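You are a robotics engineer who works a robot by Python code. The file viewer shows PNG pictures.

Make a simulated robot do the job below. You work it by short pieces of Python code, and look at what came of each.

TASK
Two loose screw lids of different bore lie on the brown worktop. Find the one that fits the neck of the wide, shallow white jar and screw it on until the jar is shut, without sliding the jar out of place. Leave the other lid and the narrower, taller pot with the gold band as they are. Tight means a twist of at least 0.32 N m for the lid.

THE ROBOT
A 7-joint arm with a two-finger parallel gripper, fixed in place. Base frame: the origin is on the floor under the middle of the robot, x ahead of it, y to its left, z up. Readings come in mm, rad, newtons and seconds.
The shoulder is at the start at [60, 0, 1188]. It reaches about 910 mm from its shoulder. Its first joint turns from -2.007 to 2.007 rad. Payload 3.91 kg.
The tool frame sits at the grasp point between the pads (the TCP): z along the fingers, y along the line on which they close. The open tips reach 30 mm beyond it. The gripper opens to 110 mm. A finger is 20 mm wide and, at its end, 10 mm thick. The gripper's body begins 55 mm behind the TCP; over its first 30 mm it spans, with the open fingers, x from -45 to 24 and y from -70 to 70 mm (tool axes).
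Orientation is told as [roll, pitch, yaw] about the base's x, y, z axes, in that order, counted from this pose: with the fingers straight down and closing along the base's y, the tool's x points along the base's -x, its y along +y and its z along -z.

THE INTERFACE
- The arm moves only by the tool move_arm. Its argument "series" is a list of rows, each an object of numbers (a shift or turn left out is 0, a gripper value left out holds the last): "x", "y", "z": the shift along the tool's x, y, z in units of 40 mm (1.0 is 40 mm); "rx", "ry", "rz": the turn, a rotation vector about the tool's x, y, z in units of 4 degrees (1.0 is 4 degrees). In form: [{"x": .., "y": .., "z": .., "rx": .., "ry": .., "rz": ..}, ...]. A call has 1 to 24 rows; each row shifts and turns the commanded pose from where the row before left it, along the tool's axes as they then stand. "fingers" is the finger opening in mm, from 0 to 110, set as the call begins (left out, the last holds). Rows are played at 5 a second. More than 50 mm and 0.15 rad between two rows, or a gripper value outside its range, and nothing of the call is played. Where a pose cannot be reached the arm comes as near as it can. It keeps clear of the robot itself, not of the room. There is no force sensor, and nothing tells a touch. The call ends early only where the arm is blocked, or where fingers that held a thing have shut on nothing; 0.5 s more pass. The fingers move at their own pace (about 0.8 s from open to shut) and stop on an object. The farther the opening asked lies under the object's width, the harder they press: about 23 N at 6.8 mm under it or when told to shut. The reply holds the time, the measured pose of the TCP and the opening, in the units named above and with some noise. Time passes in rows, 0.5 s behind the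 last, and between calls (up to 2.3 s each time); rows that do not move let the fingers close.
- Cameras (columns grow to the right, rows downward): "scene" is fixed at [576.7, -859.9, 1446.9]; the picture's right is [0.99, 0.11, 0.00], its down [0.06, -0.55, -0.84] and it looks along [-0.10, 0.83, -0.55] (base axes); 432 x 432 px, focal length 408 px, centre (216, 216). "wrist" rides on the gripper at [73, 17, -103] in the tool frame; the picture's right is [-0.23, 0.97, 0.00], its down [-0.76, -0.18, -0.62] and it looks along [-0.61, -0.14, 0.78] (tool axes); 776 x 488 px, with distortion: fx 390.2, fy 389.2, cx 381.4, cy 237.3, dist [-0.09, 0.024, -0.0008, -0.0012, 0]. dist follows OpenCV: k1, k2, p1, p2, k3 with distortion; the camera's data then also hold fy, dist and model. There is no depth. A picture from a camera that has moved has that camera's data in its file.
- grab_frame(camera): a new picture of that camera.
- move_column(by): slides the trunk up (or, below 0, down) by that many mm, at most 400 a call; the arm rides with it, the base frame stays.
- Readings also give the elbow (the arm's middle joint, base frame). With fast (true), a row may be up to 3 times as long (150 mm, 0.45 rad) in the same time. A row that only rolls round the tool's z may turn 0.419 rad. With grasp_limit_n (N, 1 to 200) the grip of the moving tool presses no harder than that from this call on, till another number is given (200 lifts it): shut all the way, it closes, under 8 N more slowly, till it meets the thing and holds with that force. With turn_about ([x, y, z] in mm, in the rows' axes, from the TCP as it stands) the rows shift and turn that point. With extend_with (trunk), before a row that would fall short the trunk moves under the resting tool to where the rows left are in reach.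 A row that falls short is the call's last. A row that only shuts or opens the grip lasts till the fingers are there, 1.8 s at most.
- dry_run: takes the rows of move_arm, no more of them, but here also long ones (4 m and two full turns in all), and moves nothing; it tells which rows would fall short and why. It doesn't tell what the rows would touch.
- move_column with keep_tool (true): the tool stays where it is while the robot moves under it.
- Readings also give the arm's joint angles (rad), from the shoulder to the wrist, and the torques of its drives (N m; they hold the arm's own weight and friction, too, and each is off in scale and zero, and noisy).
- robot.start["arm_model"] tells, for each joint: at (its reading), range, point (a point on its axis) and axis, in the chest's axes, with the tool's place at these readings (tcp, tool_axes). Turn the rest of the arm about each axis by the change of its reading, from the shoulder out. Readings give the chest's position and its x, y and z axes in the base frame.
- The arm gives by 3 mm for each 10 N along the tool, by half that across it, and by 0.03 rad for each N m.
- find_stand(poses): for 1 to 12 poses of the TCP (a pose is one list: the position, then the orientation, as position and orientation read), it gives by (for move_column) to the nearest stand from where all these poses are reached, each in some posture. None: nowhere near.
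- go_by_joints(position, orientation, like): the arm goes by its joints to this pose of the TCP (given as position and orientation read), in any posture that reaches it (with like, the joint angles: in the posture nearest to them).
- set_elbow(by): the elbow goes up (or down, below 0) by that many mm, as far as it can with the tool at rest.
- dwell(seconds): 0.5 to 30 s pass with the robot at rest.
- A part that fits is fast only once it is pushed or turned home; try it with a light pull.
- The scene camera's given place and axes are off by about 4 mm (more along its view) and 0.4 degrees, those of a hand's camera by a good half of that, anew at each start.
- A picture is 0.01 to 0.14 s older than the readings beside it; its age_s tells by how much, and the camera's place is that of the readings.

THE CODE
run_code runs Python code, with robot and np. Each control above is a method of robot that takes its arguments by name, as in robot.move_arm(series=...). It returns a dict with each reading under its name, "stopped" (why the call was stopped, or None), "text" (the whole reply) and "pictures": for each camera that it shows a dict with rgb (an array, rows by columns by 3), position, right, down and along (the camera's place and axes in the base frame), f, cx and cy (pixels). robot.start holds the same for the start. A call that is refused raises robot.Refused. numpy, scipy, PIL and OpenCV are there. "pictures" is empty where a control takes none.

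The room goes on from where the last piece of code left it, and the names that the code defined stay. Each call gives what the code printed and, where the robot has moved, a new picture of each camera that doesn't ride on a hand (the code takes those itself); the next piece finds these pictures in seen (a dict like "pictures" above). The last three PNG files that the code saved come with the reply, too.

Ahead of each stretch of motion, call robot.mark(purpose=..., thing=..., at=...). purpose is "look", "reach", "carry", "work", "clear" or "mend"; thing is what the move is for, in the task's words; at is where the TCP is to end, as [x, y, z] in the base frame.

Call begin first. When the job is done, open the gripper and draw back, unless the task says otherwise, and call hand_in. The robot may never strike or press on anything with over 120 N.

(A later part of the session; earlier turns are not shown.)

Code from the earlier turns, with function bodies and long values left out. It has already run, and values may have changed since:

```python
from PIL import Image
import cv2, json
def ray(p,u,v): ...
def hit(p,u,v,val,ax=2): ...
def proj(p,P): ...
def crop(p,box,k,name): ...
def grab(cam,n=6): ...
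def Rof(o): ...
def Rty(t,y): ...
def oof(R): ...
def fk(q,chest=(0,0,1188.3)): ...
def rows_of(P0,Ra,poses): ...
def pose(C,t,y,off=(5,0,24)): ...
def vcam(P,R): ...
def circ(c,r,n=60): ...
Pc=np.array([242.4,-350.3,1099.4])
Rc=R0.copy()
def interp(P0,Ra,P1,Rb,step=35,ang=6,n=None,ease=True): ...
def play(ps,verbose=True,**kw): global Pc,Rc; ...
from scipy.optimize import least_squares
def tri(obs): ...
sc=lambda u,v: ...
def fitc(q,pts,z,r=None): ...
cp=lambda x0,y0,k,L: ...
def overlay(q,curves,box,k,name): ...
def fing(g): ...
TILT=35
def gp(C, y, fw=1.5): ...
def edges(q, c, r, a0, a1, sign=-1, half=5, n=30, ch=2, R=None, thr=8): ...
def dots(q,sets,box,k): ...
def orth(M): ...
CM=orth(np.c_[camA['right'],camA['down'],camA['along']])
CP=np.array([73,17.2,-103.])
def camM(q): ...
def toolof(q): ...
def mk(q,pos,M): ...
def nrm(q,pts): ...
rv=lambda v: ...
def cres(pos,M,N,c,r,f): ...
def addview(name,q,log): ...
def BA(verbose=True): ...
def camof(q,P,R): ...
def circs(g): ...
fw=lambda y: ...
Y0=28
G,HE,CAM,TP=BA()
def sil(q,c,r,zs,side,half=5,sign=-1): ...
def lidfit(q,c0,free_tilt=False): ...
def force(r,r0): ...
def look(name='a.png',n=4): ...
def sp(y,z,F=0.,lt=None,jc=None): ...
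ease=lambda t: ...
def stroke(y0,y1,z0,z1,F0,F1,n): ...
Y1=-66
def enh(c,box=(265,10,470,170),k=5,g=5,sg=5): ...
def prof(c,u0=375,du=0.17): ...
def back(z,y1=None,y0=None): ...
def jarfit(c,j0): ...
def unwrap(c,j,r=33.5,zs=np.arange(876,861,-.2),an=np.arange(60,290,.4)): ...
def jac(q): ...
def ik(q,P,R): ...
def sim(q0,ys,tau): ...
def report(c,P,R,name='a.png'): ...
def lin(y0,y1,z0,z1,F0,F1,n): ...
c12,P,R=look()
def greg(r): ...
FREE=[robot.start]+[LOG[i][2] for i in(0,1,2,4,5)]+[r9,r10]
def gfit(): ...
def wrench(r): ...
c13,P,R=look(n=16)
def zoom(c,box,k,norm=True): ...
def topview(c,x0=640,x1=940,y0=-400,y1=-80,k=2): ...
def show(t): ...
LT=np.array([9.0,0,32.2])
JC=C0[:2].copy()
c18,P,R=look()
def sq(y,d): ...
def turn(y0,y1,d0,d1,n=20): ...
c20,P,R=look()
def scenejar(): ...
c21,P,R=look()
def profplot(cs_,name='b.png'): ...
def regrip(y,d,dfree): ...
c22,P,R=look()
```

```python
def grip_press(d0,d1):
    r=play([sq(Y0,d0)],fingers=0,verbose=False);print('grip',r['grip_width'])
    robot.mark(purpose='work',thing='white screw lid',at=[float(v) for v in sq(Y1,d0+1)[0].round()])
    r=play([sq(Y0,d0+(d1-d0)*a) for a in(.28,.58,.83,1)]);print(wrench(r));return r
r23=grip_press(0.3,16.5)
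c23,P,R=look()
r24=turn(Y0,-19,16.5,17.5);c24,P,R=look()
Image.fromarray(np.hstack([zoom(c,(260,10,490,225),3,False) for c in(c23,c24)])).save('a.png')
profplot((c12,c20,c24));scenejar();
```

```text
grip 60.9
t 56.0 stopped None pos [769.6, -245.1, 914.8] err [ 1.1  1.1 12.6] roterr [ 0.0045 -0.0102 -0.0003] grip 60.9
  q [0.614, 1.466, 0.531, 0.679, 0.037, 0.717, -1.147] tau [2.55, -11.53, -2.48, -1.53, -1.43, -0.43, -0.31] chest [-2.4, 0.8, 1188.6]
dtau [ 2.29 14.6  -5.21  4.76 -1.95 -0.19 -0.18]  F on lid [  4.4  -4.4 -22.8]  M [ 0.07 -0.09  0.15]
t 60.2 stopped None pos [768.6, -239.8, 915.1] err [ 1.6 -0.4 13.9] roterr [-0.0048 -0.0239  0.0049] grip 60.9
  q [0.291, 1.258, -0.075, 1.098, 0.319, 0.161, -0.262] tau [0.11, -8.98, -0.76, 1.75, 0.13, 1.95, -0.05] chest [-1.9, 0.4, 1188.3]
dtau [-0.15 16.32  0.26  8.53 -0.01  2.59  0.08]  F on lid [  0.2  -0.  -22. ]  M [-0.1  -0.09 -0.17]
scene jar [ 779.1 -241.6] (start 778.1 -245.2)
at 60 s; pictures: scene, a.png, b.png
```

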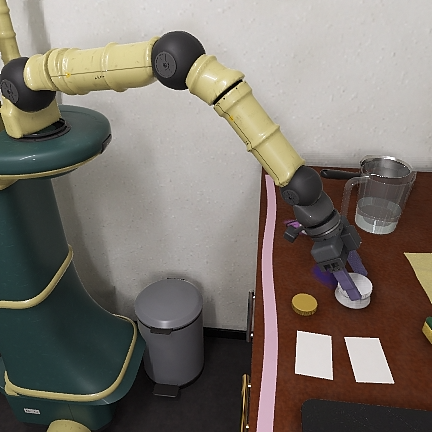

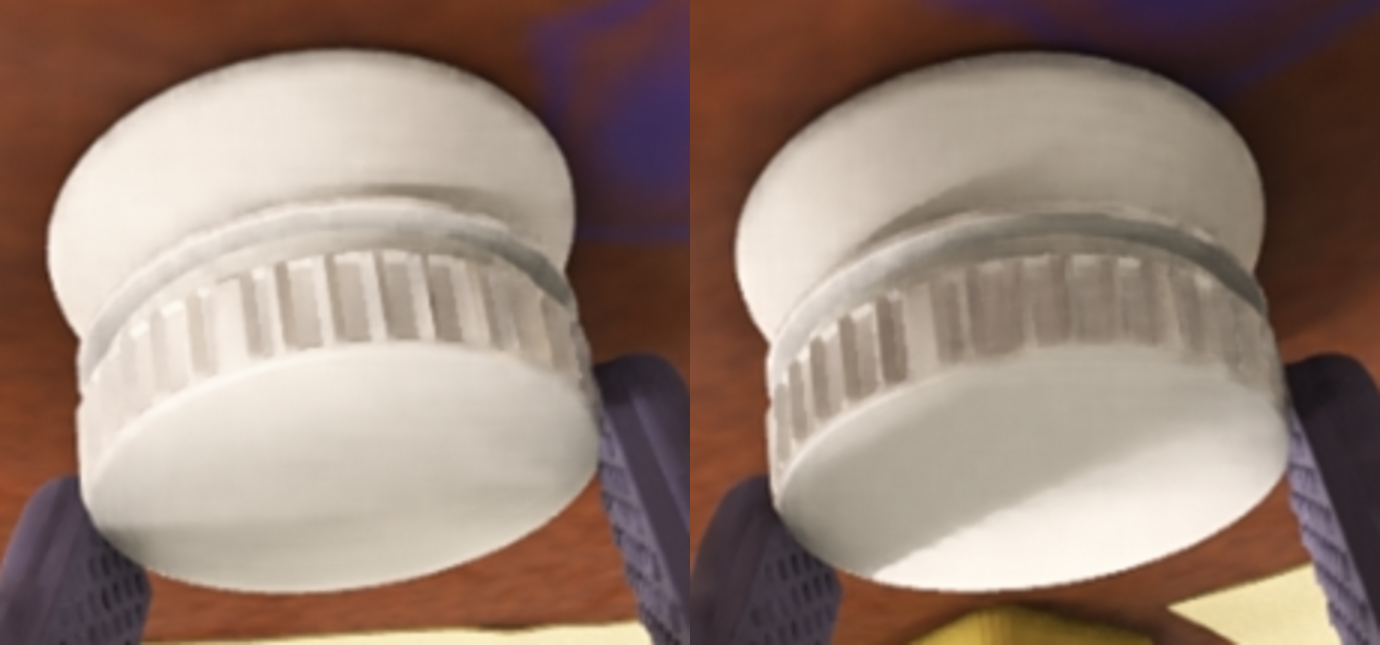

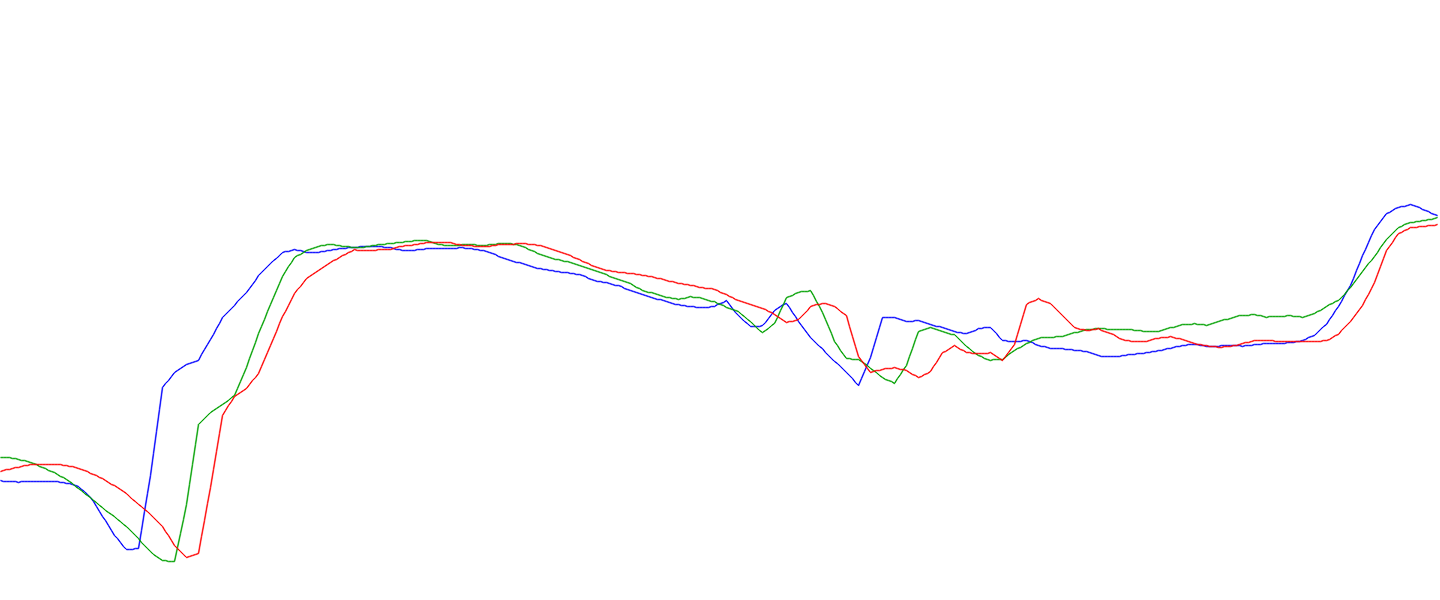

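```python
r25=turn(-19,Y1,17.5,18);c25,P,R=look()
Image.fromarray(np.hstack([zoom(c,(260,10,490,225),3,False) for c in(c23,c25)])).save('b.png');scenejar()
if r25['joint torques'][6]<0.15 and r25['stopped'] is None:
    r=regrip(Y1,18,1.6)
    c26,P,R=look();x=report(c26,P,R);scenejar()
```

```text
t 64.6 stopped None pos [773.0, -235.2, 914.4] err [ 0.8 -0.3 13.7] roterr [-0.0177 -0.0097  0.0001] grip 60.9
  q [-0.058, 1.557, -0.942, 0.667, 0.504, 0.761, 0.956] tau [-2.87, -9.02, 2.23, -1.25, 2.1, 1.09, -0.01] chest [-3.0, 0.2, 1187.7]
dtau [-3.13 16.84  7.47  2.9   2.38  1.47  0.12]  F on lid [  2.3   3.4 -24.4]  M [-0.1   0.02 -0.15]
scene jar [ 779.3 -240.9] (start 778.1 -245.2)
dtau [-0.03  0.08 -0.18 -0.51 -0.07  0.1  -0.03]  F on lid [-0.2  0.4  0.7]  M [-0.04  0.07 -0.02]
t 70.1 stopped None pos [769.8, -245.2, 915.4] err [ 1.3  1.  -1.7] roterr [-0.0045 -0.0003 -0.0006] grip 83.8
  q [0.604, 1.438, 0.475, 0.71, 0.098, 0.705, -1.162] tau [0.21, -26.22, 2.08, -6.7, 0.49, -0.07, -0.14] chest [0.3, 0.2, 1185.6]
jar [ 775.56 -238.84] lid [ 775.98 -238.66  883.44] 0.24 tilt [-1.2 -2.7] in tool [11.53  1.99 32.01] lid over base 22.75
scene jar [ 776.43 -238.99] (start 778.1 -245.2)
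at 70 s; pictures: scene, b.png, a.png
```

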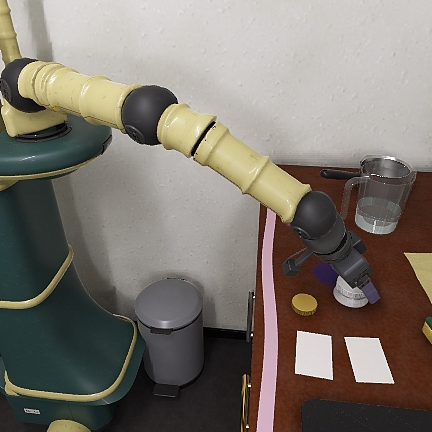

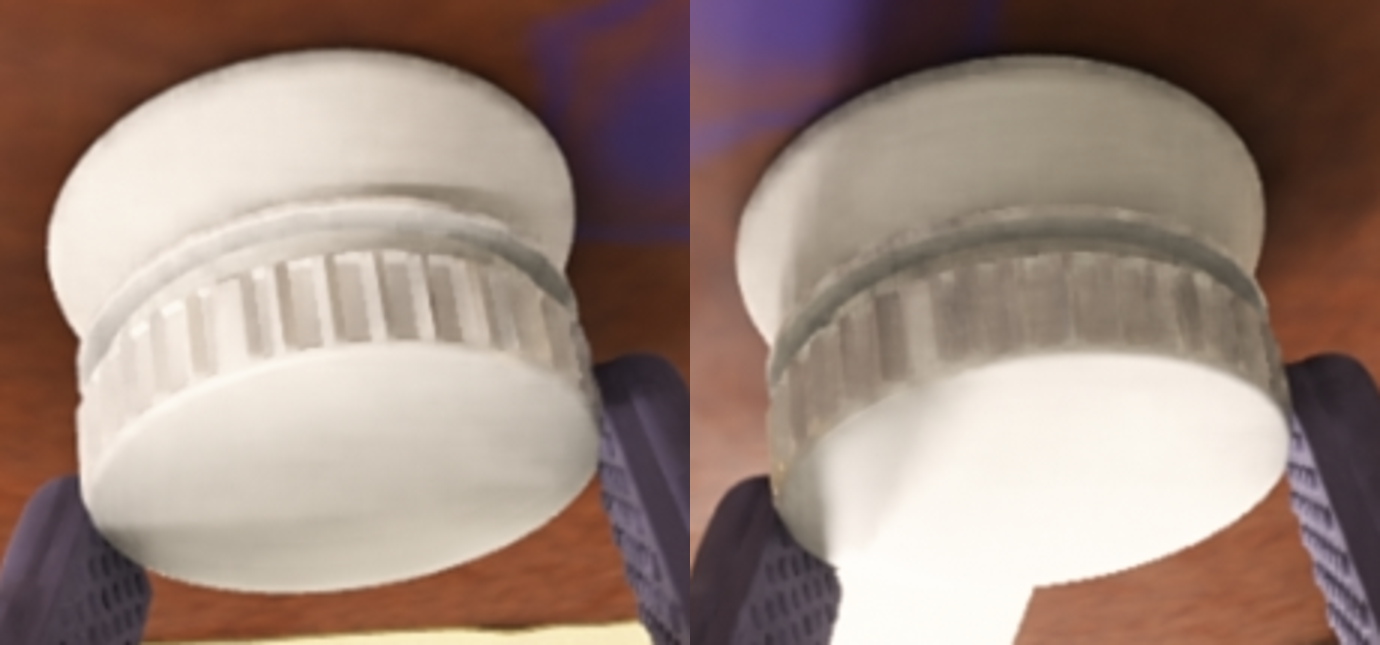

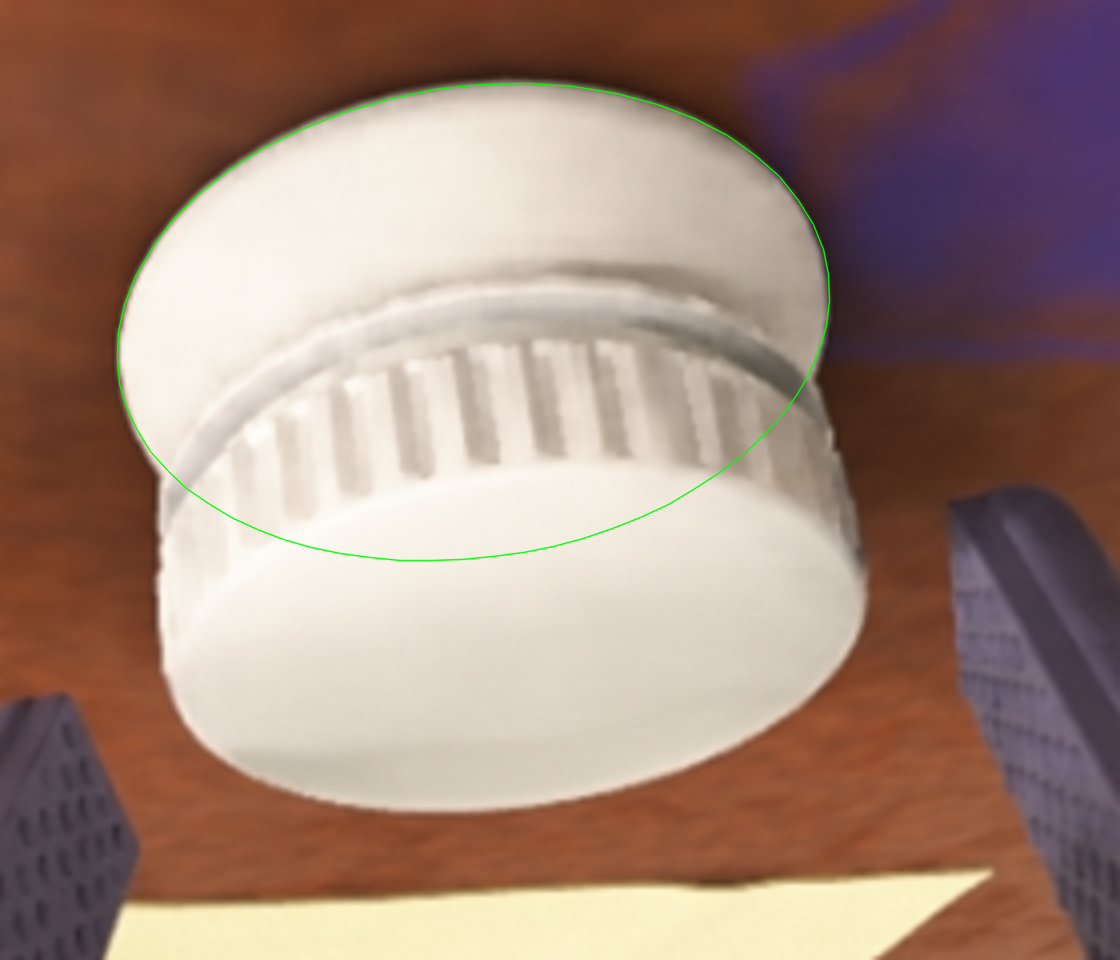

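```python
dl=R.T@(x[:3]-P)-LT; dl[1]=0
P1=Pc+Rc@dl; C0=P1+Rc@LT; JC=C0[:2].copy();print(C0)
robot.mark(purpose='reach',thing='white screw lid',at=[float(v) for v in P1.round()])
r=play([(P1,Rc)],fingers=74,verbose=False);FREE.append(r)
r27=grip_press(0,17)
c27,P,R=look()
r28=turn(Y0,-19,17,20);c28,P,R=look()
Image.fromarray(np.hstack([zoom(c,(260,10,490,225),3,False) for c in(c27,c28)])).save('a.png')
profplot((c20,c24,c28));scenejar();
```

```text
[ 776.33101856 -242.0251582   884.26799645]
grip 61.3
t 73.2 stopped None pos [766.9, -246.0, 912.3] err [ 0.4  1.2 13.5] roterr [ 0.0005 -0.0112 -0.0002] grip 61.4
  q [0.611, 1.452, 0.485, 0.702, 0.103, 0.702, -1.18] tau [2.3, -9.13, -3.0, -0.4, -1.51, 0.18, -0.22] chest [-2.5, 1.0, 1186.0]
dtau [ 2.04 16.98 -5.58  6.03 -2.02  0.4  -0.09]  F on lid [  2.2  -3.3 -24.5]  M [ 0.12 -0.07  0.1 ]
t 77.5 stopped None pos [768.0, -240.4, 913.5] err [ 2.9  0.  17.7] roterr [-0.0139 -0.0281  0.0007] grip 61.3
  q [0.278, 1.257, -0.098, 1.108, 0.394, 0.148, -0.319] tau [0.23, -5.27, -0.19, 2.83, 0.19, 2.42, -0.03] chest [-2.7, 0.9, 1185.8]
dtau [-0.03 19.99  1.01  9.57  0.05  3.06  0.1 ]  F on lid [  2.1  -0.5 -27.3]  M [ 0.02 -0.04 -0.14]
scene jar [ 778.2  -242.24] (start 778.1 -245.2)
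at 77 s; pictures: scene, a.png, b.png
```

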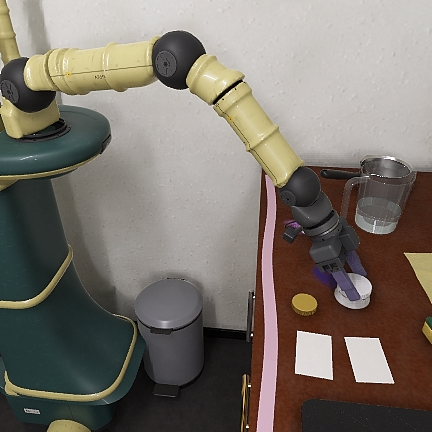

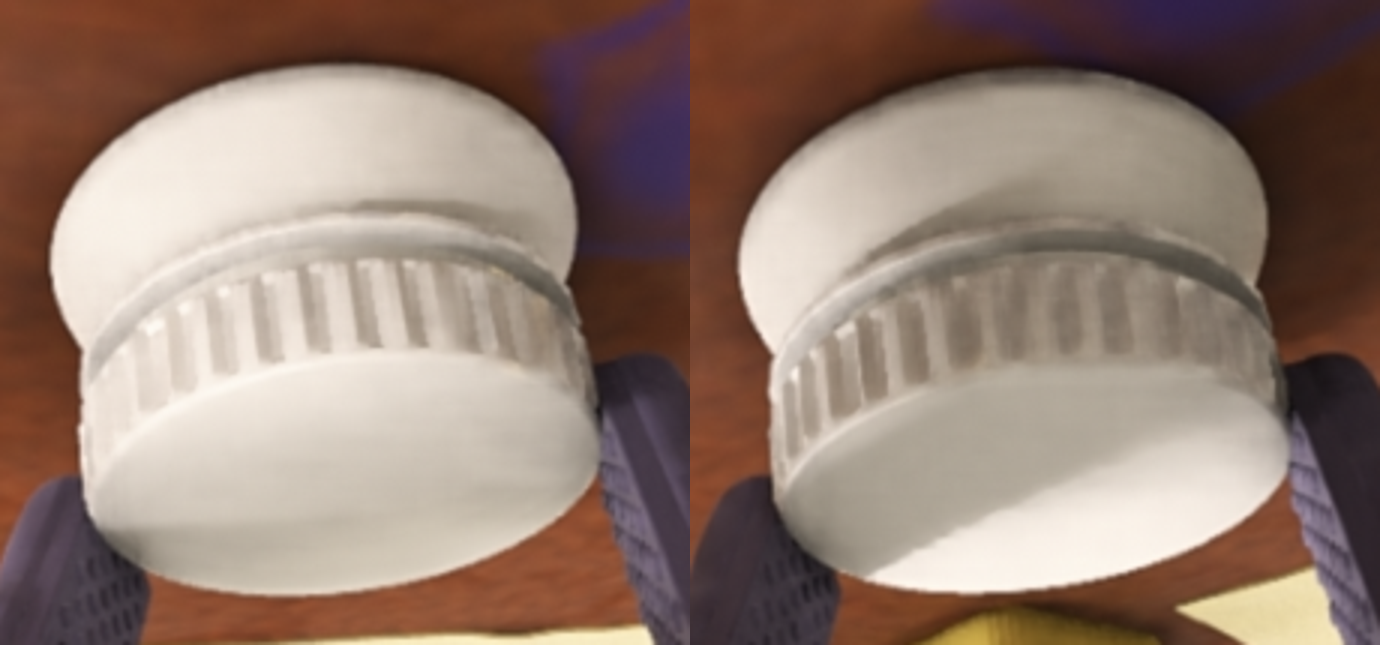

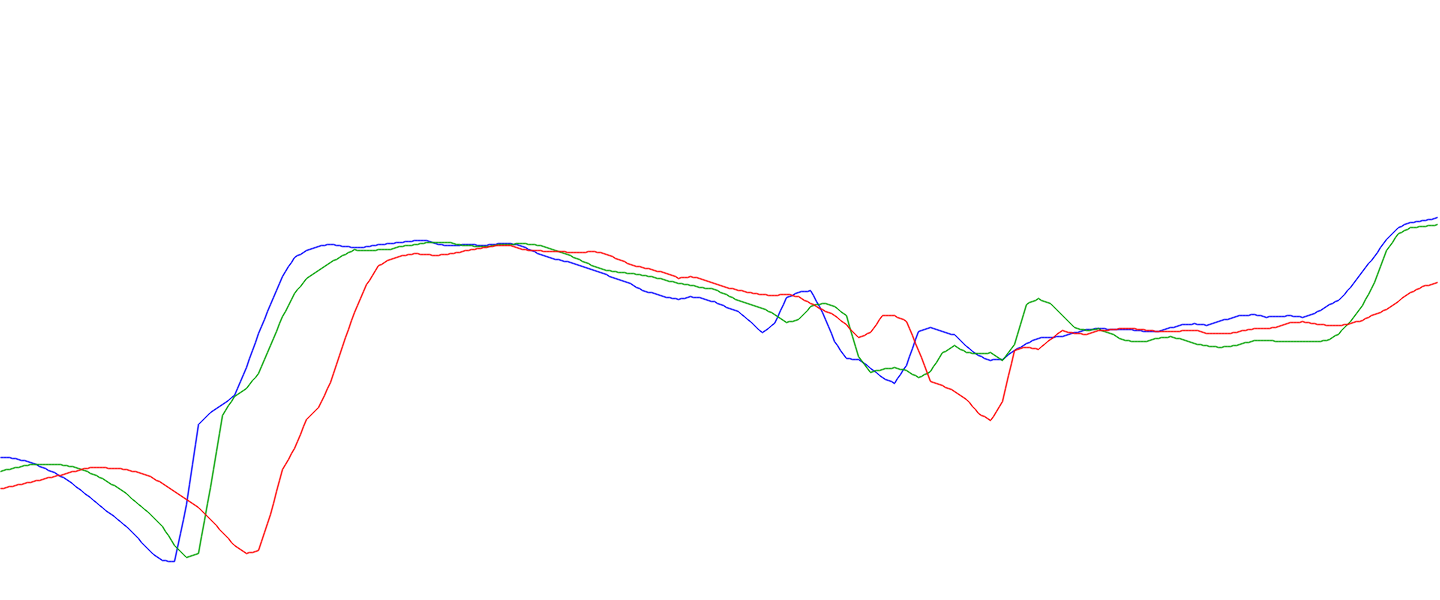

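```python
r29=turn(-19,Y1,20,21);c29,P,R=look()
Image.fromarray(np.hstack([zoom(c,(260,10,490,225),3,False) for c in(c27,c29)])).save('a.png');scenejar()
profplot((c13,c21,c25,c29))
```

```text
t 81.7 stopped None pos [773.4, -233.4, 912.7] err [ 3.1  2.5 17.9] roterr [-0.0207 -0.0129  0.0133] grip 61.3
  q [-0.072, 1.564, -0.977, 0.684, 0.559, 0.747, 0.922] tau [0.11, -5.04, 3.47, 1.72, 2.19, 1.87, 0.0] chest [-3.1, 0.4, 1186.1]
dtau [-0.15 20.75  8.91  5.62  2.45  2.28  0.13]  F on lid [  0.8  -0.1 -30.6]  M [ 0.13 -0.08 -0.08]
scene jar [ 779.65 -240.59] (start 778.1 -245.2)
at 82 s; pictures: scene, a.png, b.png
```

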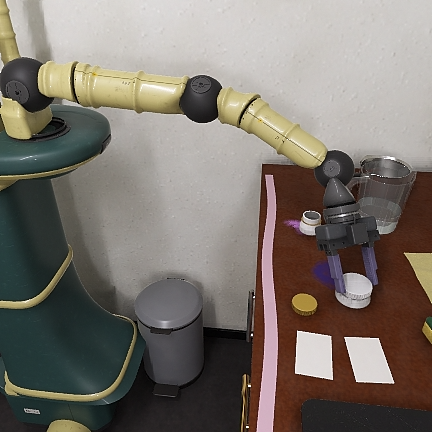

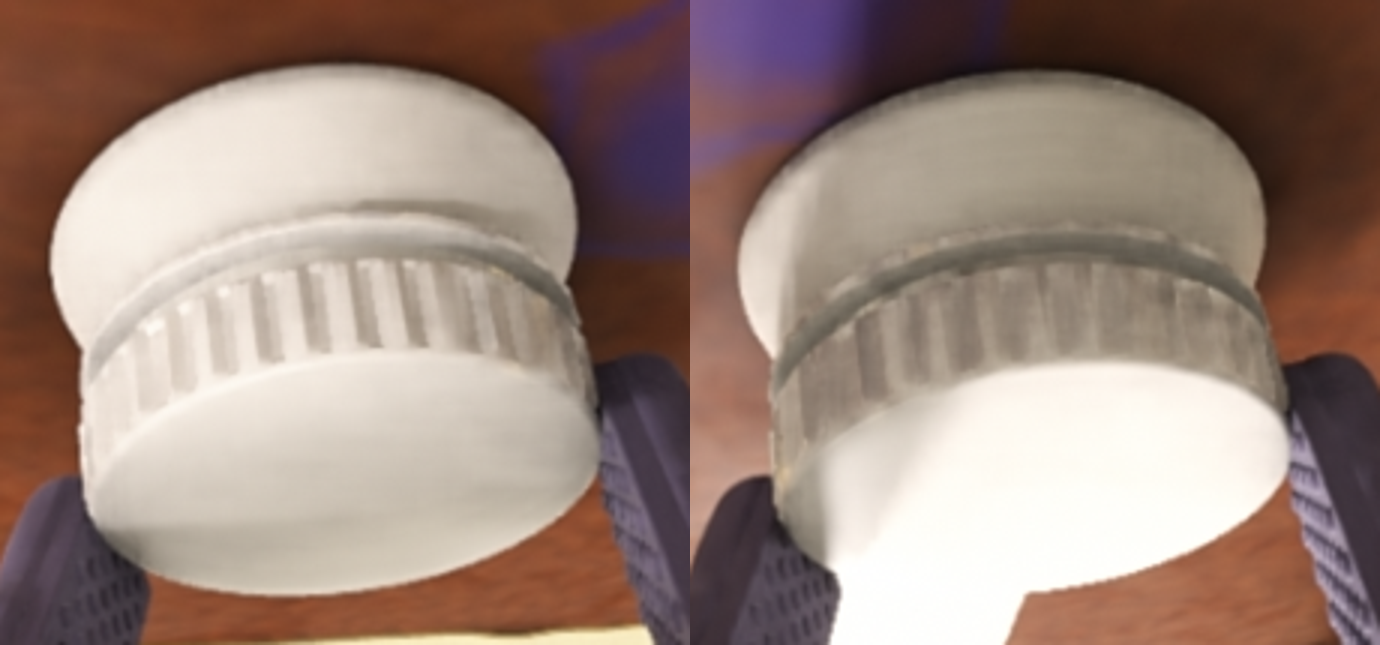

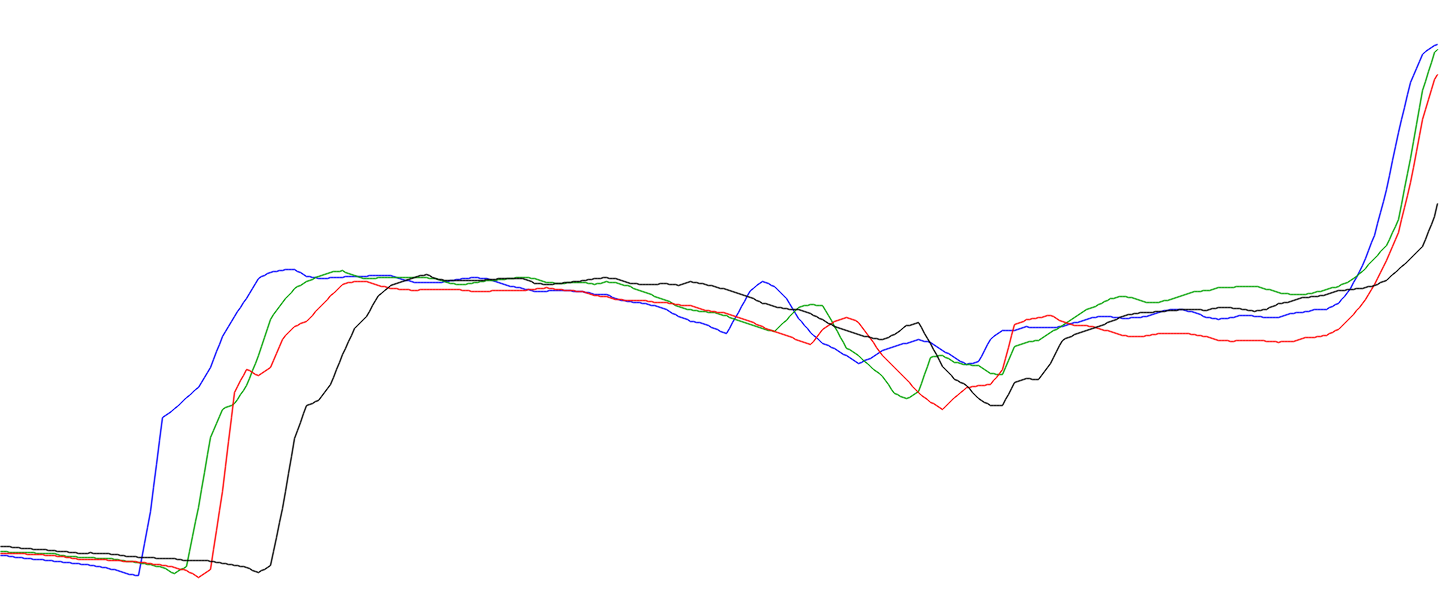

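```python
for i in range(3):
    r=robot.dwell(seconds=0.5);print(r['clock'],r['joint angles'],wrench(r))
def gapfit(c,x0=None):
    # whole jar+lid pose (5 dof) and the lid's height, from outline edges only
    R=camM(c)@CM.T@rv(HE[3:]/1e3).T;P=c['position']-R@(CP+HE[:3]);M=camM(c)
    x=np.r_[P+R@[9.3,0,31.5],0,0,23.] if x0 is None else np.array(x0,float)
    for h in(7,3,2):
        Rt=rv([x[3]/1e3,x[4]/1e3,0]);q=mk(c,Rt.T@(c['position']-x[:3]),Rt.T@M)
        Nt=nrm(c,edges(q,[0,0,11.1],31,-72,72,half=h,thr=10,n=40));Nb=nrm(c,edges(q,[0,0,-x[5]],34.3,100,260,half=h,n=50))
        def res(x):
            Rt=rv([x[3]/1e3,x[4]/1e3,0]);pos=Rt.T@(c['position']-x[:3])
            return np.r_[cres(pos,Rt.T@M,Nb,np.array([0,0,-x[5]]),34.3,390),cres(pos,Rt.T@M,Nt,np.array([0,0,11.1]),31.0,390),x[3:5]*3]
        f=least_squares(res,x,loss='soft_l1',f_scale=.3);x=f.x
    return x.round(2),np.median(abs(f.fun)).round(2)
for n in(7,8,11,12,13,18,19,20,21,22,23,24,25,27,28,29):print(n,gapfit(globals()['c%d'%n]))
```

```text
82.2 [-0.07, 1.566, -0.979, 0.681, 0.559, 0.75, 0.927] dtau [ 0.08 21.81  8.6   5.1   2.33  2.48  0.08]  F on lid [  0.5   0.  -30.7]  M [ 0.03  0.04 -0.12]
82.7 [-0.07, 1.566, -0.979, 0.681, 0.559, 0.75, 0.929] dtau [-0.05 21.72  8.83  5.12  2.34  2.43  0.09]  F on lid [  0.7   0.1 -30.9]  M [ 0.01  0.02 -0.13]
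83.2 [-0.07, 1.566, -0.979, 0.681, 0.559, 0.75, 0.93] dtau [-0.04 21.74  8.76  5.41  2.32  2.43 -0.01]  F on lid [  0.2  -0.1 -31. ]  M [ 0.05 -0.01  0.02]
7 (array([ 779.04, -245.04,  885.63,    0.  ,   -0.  ,   25.72]), np.float64(0.1))
8 (array([ 779.35, -246.89,  884.36,   -0.01,    0.01,   25.87]), np.float64(0.12))
11 (array([ 781.79, -240.6 ,  884.74,   -0.01,   -0.  ,   25.56]), np.float64(0.1))
12 (array([ 782.  , -241.13,  884.46,   -0.01,   -0.  ,   25.81]), np.float64(0.11))
13 (array([ 782.34, -241.59,  884.41,   -0.01,   -0.  ,   25.82]), np.float64(0.11))
18 (array([ 779.6 , -240.91,  885.58,    0.  ,   -0.  ,   25.4 ]), np.float64(0.1))
19 (array([ 780.52, -240.83,  882.49,   -0.  ,   -0.01,   25.48]), np.float64(0.1))
20 (array([ 779.66, -243.93,  880.86,   -0.01,   -0.  ,   25.02]), np.float64(0.11))
21 (array([ 778.04, -245.47,  880.64,   -0.01,    0.  ,   24.65]), np.float64(0.12))
22 (array([ 779.08, -240.54,  884.68,    0.  ,   -0.01,   24.5 ]), np.float64(0.09))
23 (array([ 779.22, -239.72,  880.14,   -0.  ,   -0.01,   24.43]), np.float64(0.1))
24 (array([ 779.64, -243.47,  880.05,   -0.02,    0.  ,   24.06]), np.float64(0.1))
25 (array([ 777.65, -245.21,  879.06,   -0.01,    0.  ,   23.55]), np.float64(0.1))
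27 (array([ 778.34, -240.53,  878.69,   -0.  ,   -0.01,   23.47]), np.float64(0.1))
28 (array([ 779.16, -243.85,  877.72,   -0.02,    0.01,   22.93]), np.float64(0.19))
29 (array([ 778.19, -245.66,  876.89,   -0.01,    0.01,   22.99]), np.float64(0.12))
at 83 s; pictures: scene
```

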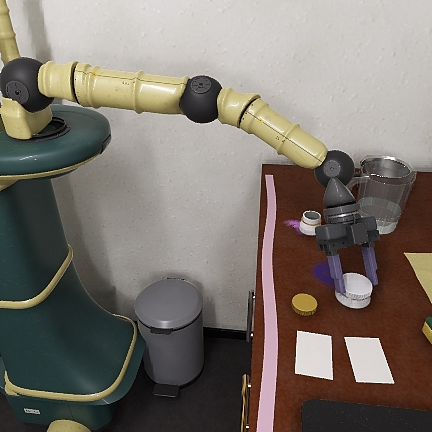

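```python
r=play([sq(Y1,21+(1.2-21)*a) for a in(.3,.6,.85,1)],verbose=False);print(wrench(r))
YT=-5
robot.mark(purpose='reach',thing='white screw lid',at=[float(v) for v in sq(YT,0)[0].round()])
r=play([sq(Y1,1.2)],fingers=82,verbose=False);FREE.append(r)
r=play([sq(Y1+(YT-Y1)*ease(i/10),1.2-1.5*i/10) for i in range(1,11)]);FREE.append(r);print(wrench(r));TH=gfit()
c30,P,R=look();x=report(c30,P,R);scenejar();print(gapfit(c30))
```

```text
dtau [-0.87  1.68  0.33  0.35  0.11  0.26  0.01]  F on lid [-0.5  1.  -1.6]  M [-0.14  0.   -0.05]
t 87.8 stopped None pos [764.9, -241.0, 916.6] err [0.2 1.5 0.5] roterr [-0.0023  0.0021 -0.0015] grip 82.4
  q [0.424, 1.257, 0.112, 1.086, 0.351, 0.234, -0.653] tau [0.83, -25.49, 0.93, -6.65, 0.32, -0.54, -0.15] chest [-0.6, 0.9, 1186.0]
dtau [ 0.57 -0.21  0.41  0.11  0.12 -0.04 -0.02]  F on lid [-0.2 -0.1  0.2]  M [ 0.1  -0.11  0.05]
jar [ 777.78 -242.77] lid [ 776.94 -242.64  884.1 ] 0.21 tilt [-2.6 -0.8] in tool [ 8.23 -1.02 33.11] lid over base 21.98
scene jar [ 777.14 -240.67] (start 778.1 -245.2)
(array([ 778.33, -242.88,  883.6 ,   -0.02,   -0.  ,   22.83]), np.float64(0.11))
at 88 s; pictures: scene, a.png
```

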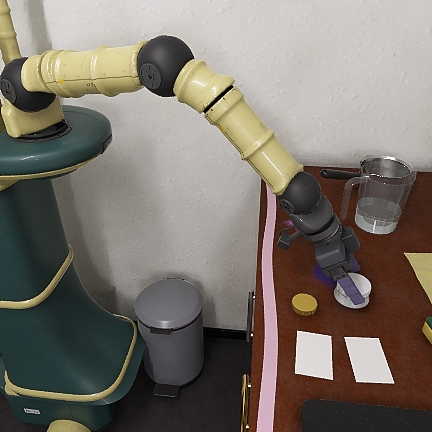

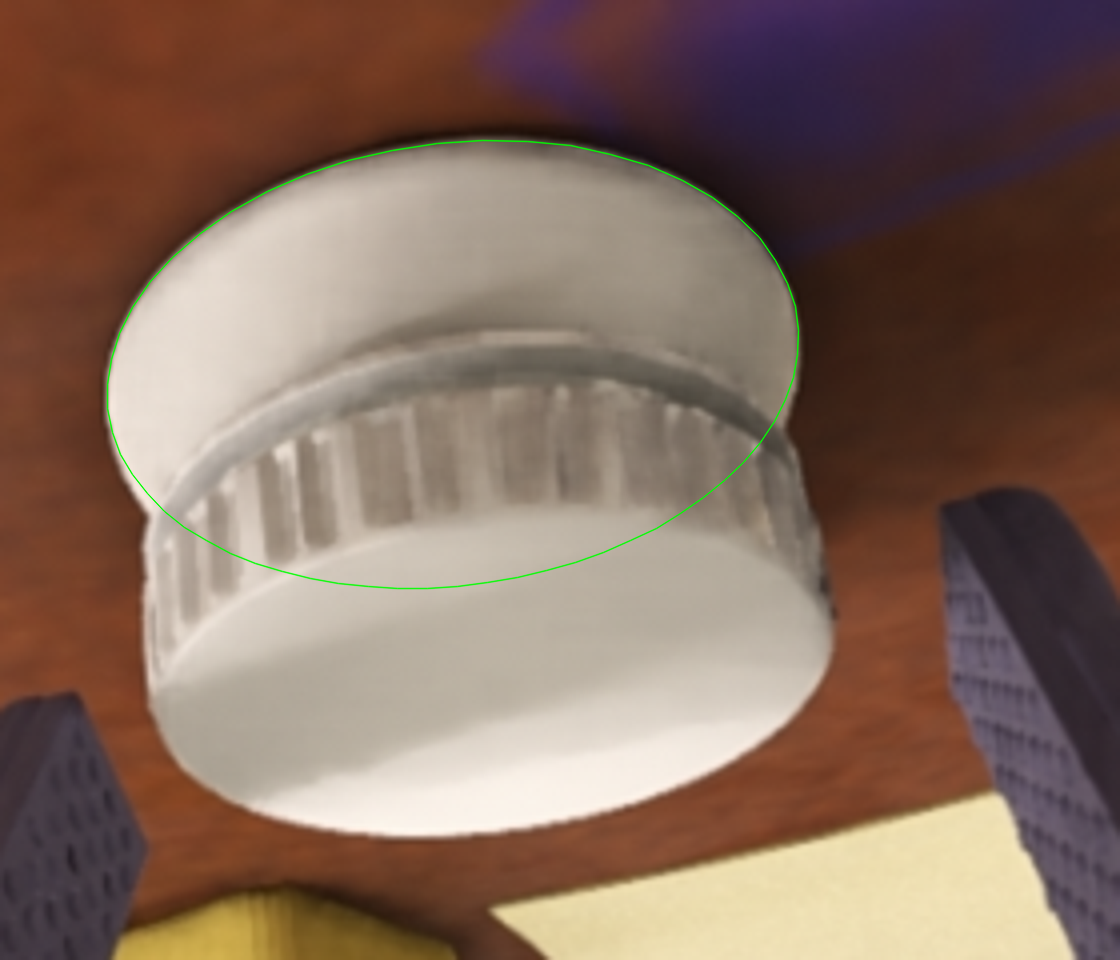

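```python
C0=C0+Rc@[0,-1,0]; D0=-0.9
def sr(y,d):
    P,R=sq(y,d);F=max(0,(d-D0)*1.38)
    return P-[0.05*F,0,0],Rty(TILT-np.degrees(0.0011*F),y)
r=play([sr(YT,D0)],fingers=0,verbose=False);print(r['grip_width'],wrench(r))
c31,P,R=look()
robot.mark(purpose='work',thing='white screw lid',at=[float(v) for v in sq(-35,0)[0].round()])
r=play([sr(YT,d) for d in(4,10,16,21,24.5,26.5)]);print(wrench(r))
c32,P,R=look()
def intool(c):
    R=camM(c)@CM.T@rv(HE[3:]/1e3).T;P=c['position']-R@(CP+HE[:3]);x,e=gapfit(c);print('lid in tool',(R.T@(x[:3]-P)).round(2),'height',x[5],e)
for c in(c27,c28,c29,c31,c32):intool(c)
Image.fromarray(np.hstack([zoom(c,(260,10,490,225),3,False) for c in(c31,c32)])).save('a.png');scenejar();
```

```text
61.1 dtau [-0.03  1.2  -0.24  0.08 -0.02  0.12 -0.05]  F on lid [ 0.8 -0.4 -1.6]  M [0.08 0.04 0.1 ]
t 90.2 stopped None pos [765.6, -241.5, 908.8] err [ 2.8  2.  19.5] roterr [-0.0082 -0.0372 -0.0021] grip 61.2
  q [0.421, 1.283, 0.103, 1.047, 0.347, 0.251, -0.644] tau [1.65, -1.13, -2.48, 5.21, -0.61, 2.34, -0.21] chest [-2.6, 1.0, 1187.9]
dtau [ 1.33 24.29 -2.94 12.03 -0.83  2.81 -0.08]  F on lid [  0.7  -2.1 -33.4]  M [-0.13 -0.06  0.  ]
lid in tool [ 8.08 -0.32 32.89] height 23.47 0.1
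lid in tool [ 8.19 -0.27 32.76] height 22.93 0.19
lid in tool [ 7.85 -0.39 32.86] height 22.99 0.12
lid in tool [ 8.28 -0.29 34.96] height 22.95 0.11
Traceback (most recent call last):
  File "code39", line 13, in <module>
    for c in(c27,c28,c29,c31,c32):intool(c)
                                  ~~~~~~^^^
  File "code39", line 12, in intool
    R=camM(c)@CM.T@rv(HE[3:]/1e3).T;P=c['position']-R@(CP+HE[:3]);x,e=gapfit(c);print('lid in tool',(R.T@(x[:3]-P)).round(2),'height',x[5],e)
                                                                      ~~~~~~^^^
  File "code37", line 10, in gapfit
    Nt=nrm(c,edges(q,[0,0,11.1],31,-72,72,half=h,thr=10,n=40));Nb=nrm(c,edges(q,[0,0,-x[5]],34.3,100,260,half=h,n=50))
  File "code11", line 14, in nrm
    x=cv2.undistortPointsIter(pts[:,None],K,np.array(q['dist'],float),None,None,(3,100,1e-10))[:,0]
      ~~~~~~~~~~~~~~~~~~~~~~~^^^^^^^^^^^^^^^^^^^^^^^^^^^^^^^^^^^^^^^^^^^^^^^^^^^^^^^^^^^^^^^^^
cv2.error: OpenCV(4.12.0) /io/opencv/modules/calib3d/src/undistort.dispatch.cpp:347: error: (-215:Assertion failed) CV_IS_MAT(_src) && CV_IS_MAT(_dst) && (_src->rows == 1 || _src->cols == 1) && (_dst->rows == 1 || _dst->cols == 1) && _src->cols + _src->rows - 1 == _dst->rows + _dst->cols - 1 && (CV_MAT_TYPE(_src->type) == CV_32FC2 || CV_MAT_TYPE(_src->type) == CV_64FC2) && (CV_MAT_TYPE(_dst->type) == CV_32FC2 || CV_MAT_TYPE(_dst->type) == CV_64FC2) in function 'cvUndistortPointsInternal'
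at 90 s; pictures: scene
```

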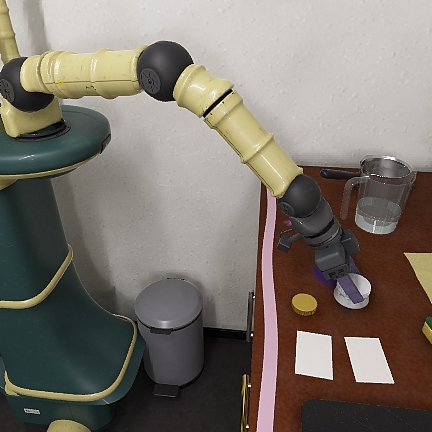

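```python
Image.fromarray(np.hstack([zoom(c,(260,10,490,225),3,False) for c in(c31,c32)])).save('a.png');q=scenejar()
Image.fromarray(zoom(q,(325,255,385,320),12,False)).save('b.png')
```

```text
scene jar [ 776.77 -242.06] (start 778.1 -245.2)
at 90 s; pictures: a.png, b.png
```

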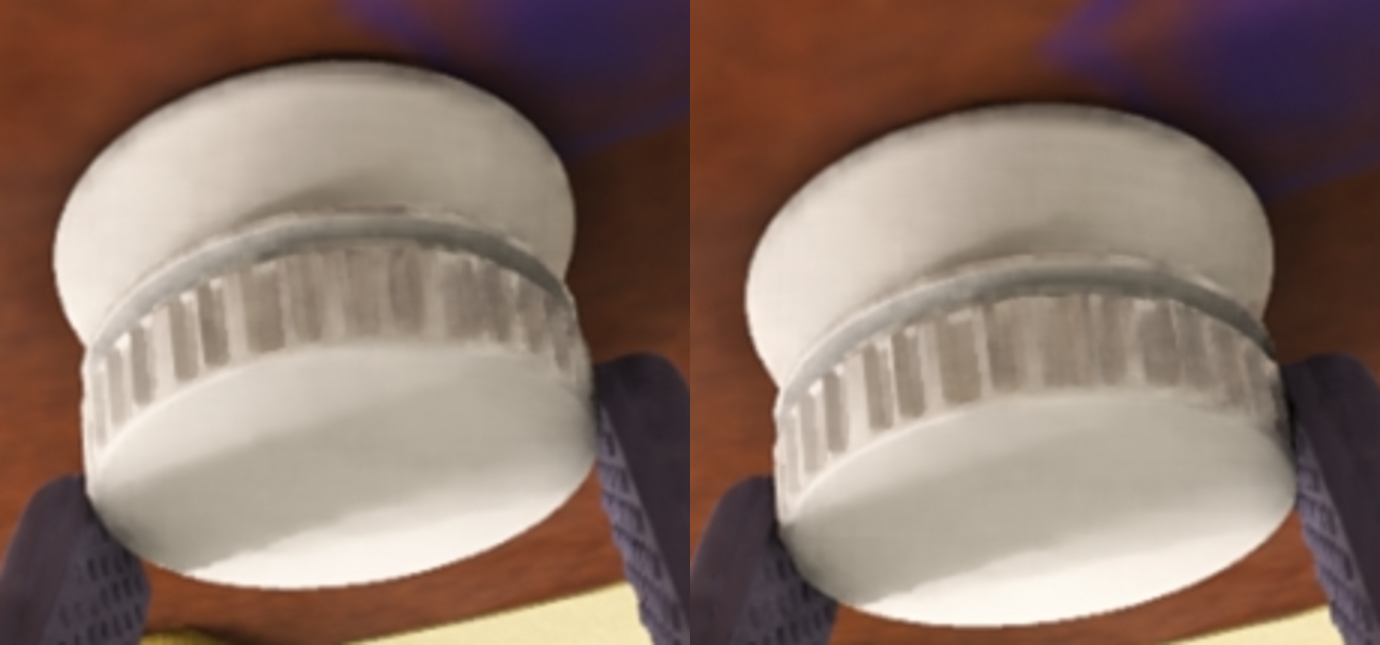

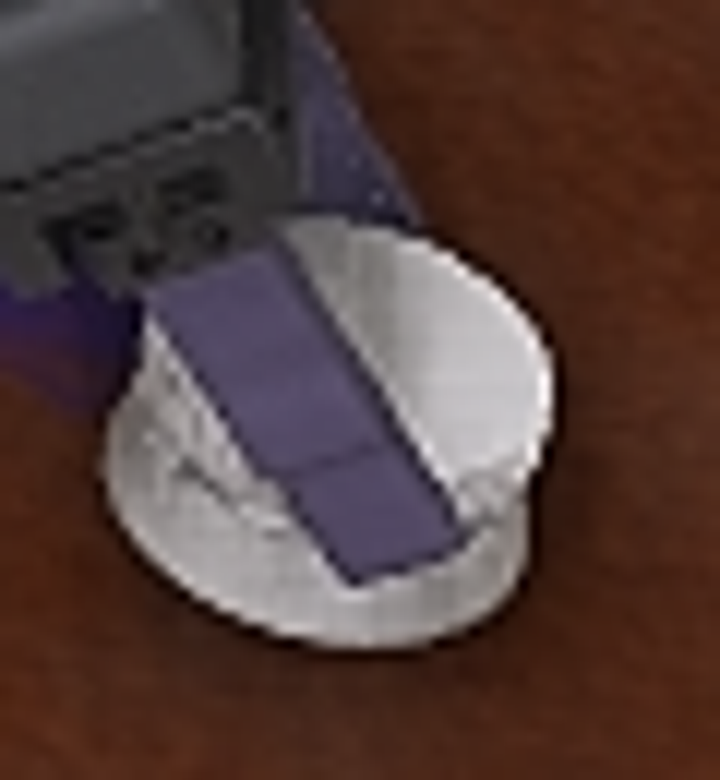

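```python
robot.mark(purpose='mend',thing='white screw lid',at=[773,-242,931])
Pa,Ra=sq(YT,4.0)
r=play(interp(Pc,Rc,Pa,Ra,n=4),verbose=False);print(wrench(r))
TT=25;TIP=np.array([10,0,30.])
CT=(Pa+Ra@LT)[:2].copy();ZT=894.6;print(CT)
def st(y,d):
    F=max(0,d*1.4);R=Rty(TT,y);t=(YT-y)/94
    return np.r_[CT+np.array([-1.5,-4])*t+np.array([-0.06,0.035])*F,ZT-d]-R@TIP,Rty(TT-np.degrees(0.001*F),y)
r=play([(Pc,Rc)],fingers=74,verbose=False)
r=play(interp(Pc,Rc,*st(YT,-5),n=5));FREE.append(r);TH=gfit()
c33,P,R=look()
j,e=jarfit(c33,JC);x=np.r_[j,883.3]
for _ in range(3):x,e2=lidfit(c33,x[:3])
print('jar',j,'lid',x[:3],e2,'tip',P+R@TIP,gapfit(c33,np.r_[x[:3],0,0,23]));scenejar()
tip=P+R@TIP
overlay(c33,[circ(x[:3]+[0,0,11.1],31),np.array([np.r_[(tip+R[:,1]*s_)[:2],x[2]+11.1] for s_ in(-30,30)]),circ(x[:3]+[0,0,11.1],1)],(250,0,530,240),4,'a.png')
```

```text
dtau [-0.05  0.74  0.09 -0.24  0.01  0.15  0.03]  F on lid [ 0.5 -0.1 -0.6]  M [0.09 0.08 0.03]
[ 775.71726707 -244.42560822]
t 93.4 stopped None pos [772.2, -242.5, 929.3] err [ 0.1  1.6 -1.7] roterr [-0.0029 -0.0014 -0.    ] grip 74.3
  q [0.332, 1.312, -0.075, 0.824, 0.311, 0.6, -0.468] tau [-0.15, -25.55, -0.74, -7.94, 0.24, -0.4, -0.1] chest [0.3, -0.4, 1186.3]
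jar [ 776.48695786 -241.54106992] lid [ 776.8406287  -241.60061698  882.74222151] 0.17427314314778458 tip [ 776.14383957 -242.70797033  898.52772124] (array([ 777.21, -241.74,  882.47,   -0.  ,    0.  ,   22.42]), np.float64(0.1))
scene jar [ 776.56 -240.42] (start 778.1 -245.2)
at 93 s; pictures: scene, a.png
```

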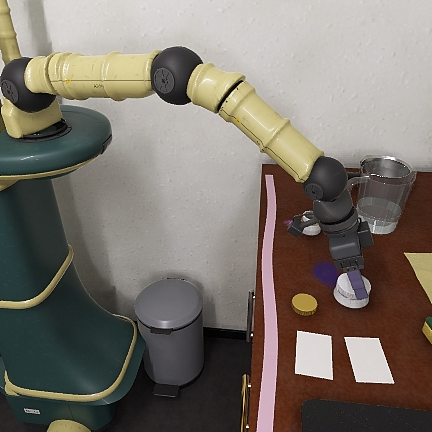

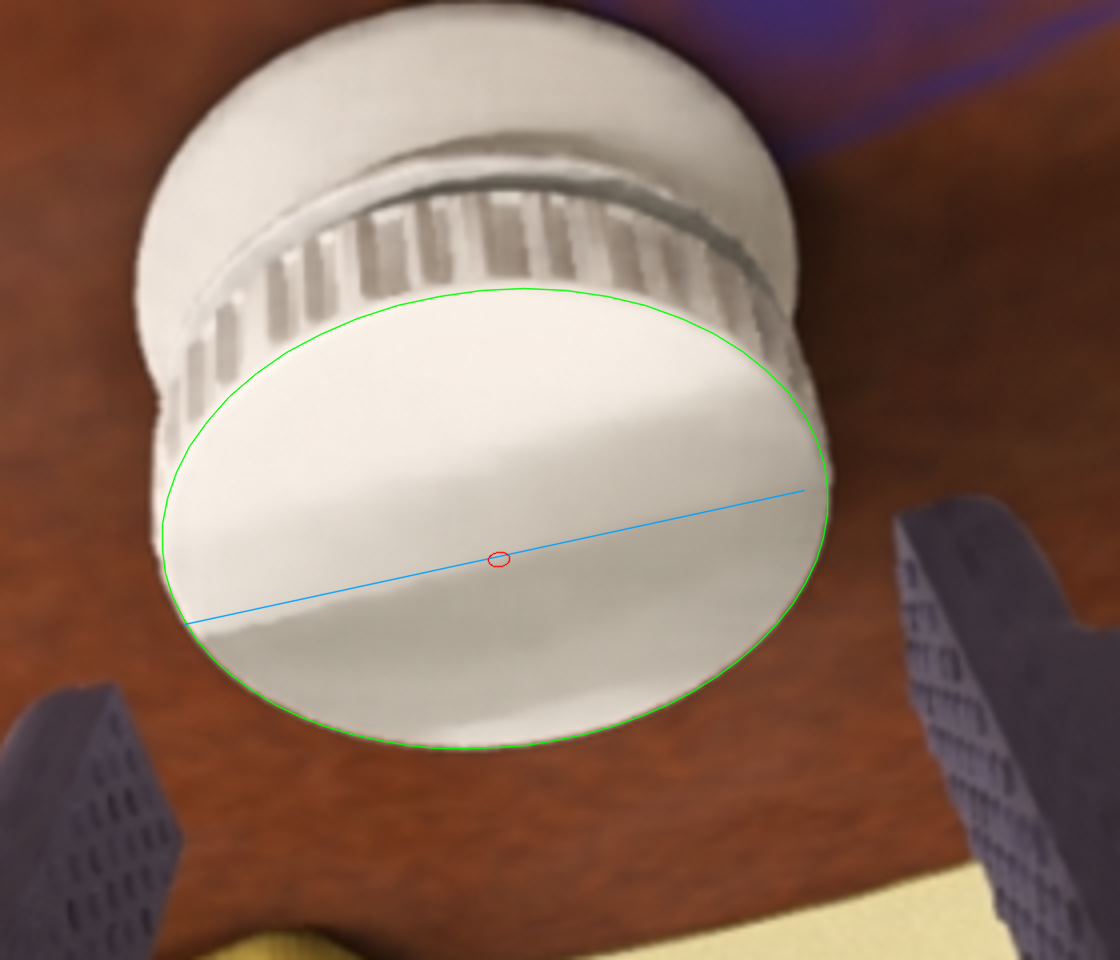

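```python
CT=CT+[0.8,1.1];ZT=895.0
robot.mark(purpose='work',thing='white screw lid',at=[float(v) for v in st(-35,0)[0].round()])
ps=[st(YT,d) for d in(-5,-4,-2,1,6,13,20,27,32,35)]
print(robot.dry_run(series=rows_of(Pc,Rc,ps+[st(y,42) for y in(-15,-25,-35,-45,-50)]))['text'])
r=play(ps,fingers=44)
LT0=LT.copy();LT=TIP.copy();print(wrench(r))
c34,P,R=look()
Image.fromarray(np.hstack([zoom(c,(260,0,490,225),3,False) for c in(c33,c34)])).save('a.png');scenejar();
```

```text
every row is in reach
t 95.6 stopped None pos [774.6, -240.8, 925.5] err [ 4.6  0.5 34.1] roterr [-0.0036 -0.0405 -0.0007] grip 44.4
  q [0.326, 1.363, -0.089, 0.73, 0.302, 0.654, -0.44] tau [0.08, 13.25, -1.44, 11.84, -1.08, 2.96, -0.14] chest [-5.4, 1.5, 1187.9]
dtau [-0.22 39.55 -0.63 19.35 -1.32  3.33 -0.01]  F on lid [  3.5  -1.4 -54.3]  M [-0.21  0.   -0.09]
scene jar [ 776.86 -240.88] (start 778.1 -245.2)
at 96 s; pictures: scene, a.png
```

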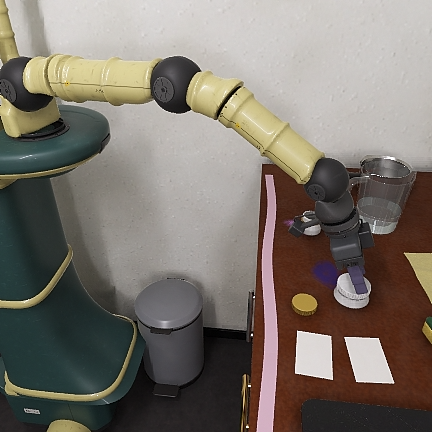

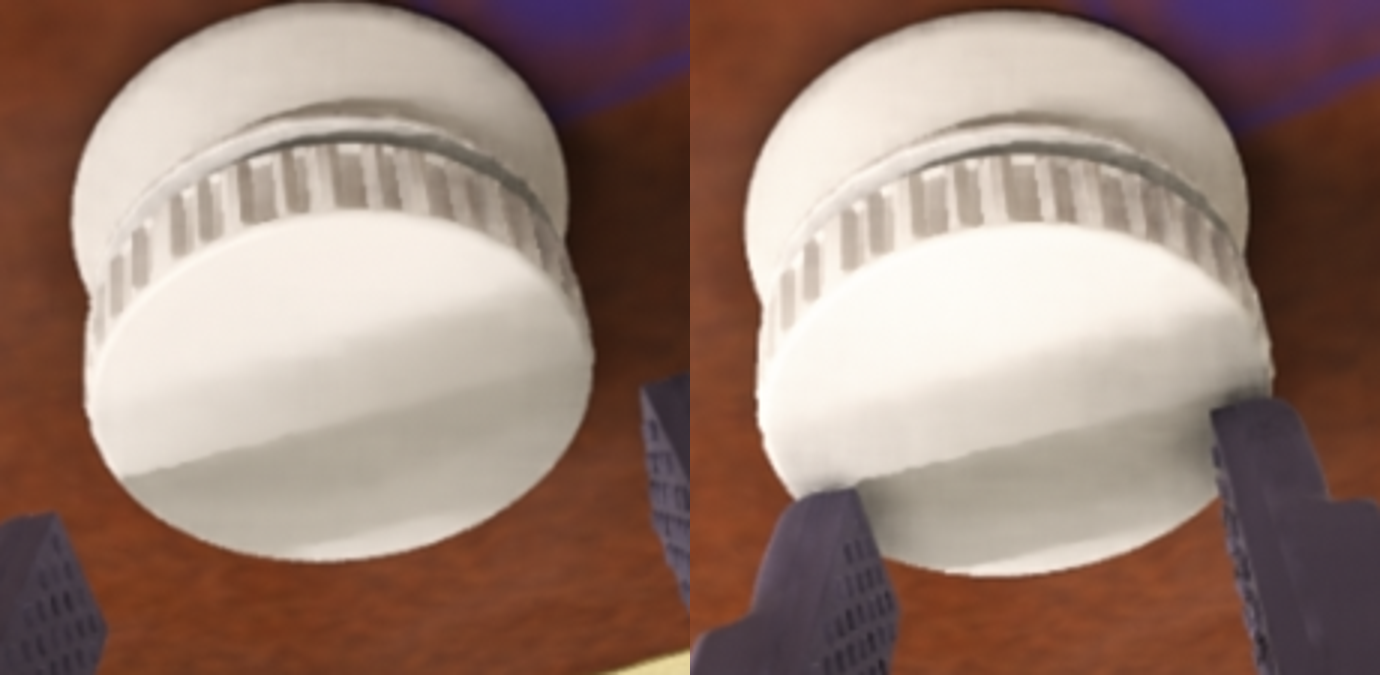

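```python
r35=play([st(y,35) for y in(-6.5,-9,-12,-15,-18,-21.5,-25)]);print(wrench(r35))
c35,P,R=look()
r=robot.dwell(seconds=0.5);print(r['clock'],r['joint angles'],r['orientation'],wrench(r))
Image.fromarray(np.hstack([zoom(c,(260,0,490,225),3,False) for c in(c34,c35)])).save('a.png');scenejar();
```

```text
t 97.3 stopped None pos [775.7, -240.0, 925.4] err [ 5.7  0.9 34. ] roterr [-0.0164 -0.0405  0.0191] grip 44.4
  q [0.222, 1.363, -0.276, 0.756, 0.325, 0.627, -0.028] tau [1.05, 12.61, 2.05, 11.63, 0.42, 3.67, 0.24] chest [-5.2, 1.6, 1187.5]
dtau [ 0.75 38.81  4.06 18.88  0.29  4.1   0.37]  F on lid [  1.9  -0.9 -52.9]  M [ 0.11 -0.12 -0.36]
97.8 [0.22, 1.365, -0.279, 0.752, 0.326, 0.63, -0.017] [0.002, -0.432, -0.429] dtau [-0.05 38.91  3.85 18.75  0.09  4.24  0.17]  F on lid [  1.3  -0.3 -52.4]  M [-0.02 -0.05 -0.2 ]
scene jar [ 777.68 -239.95] (start 778.1 -245.2)
at 98 s; pictures: scene, a.png
```

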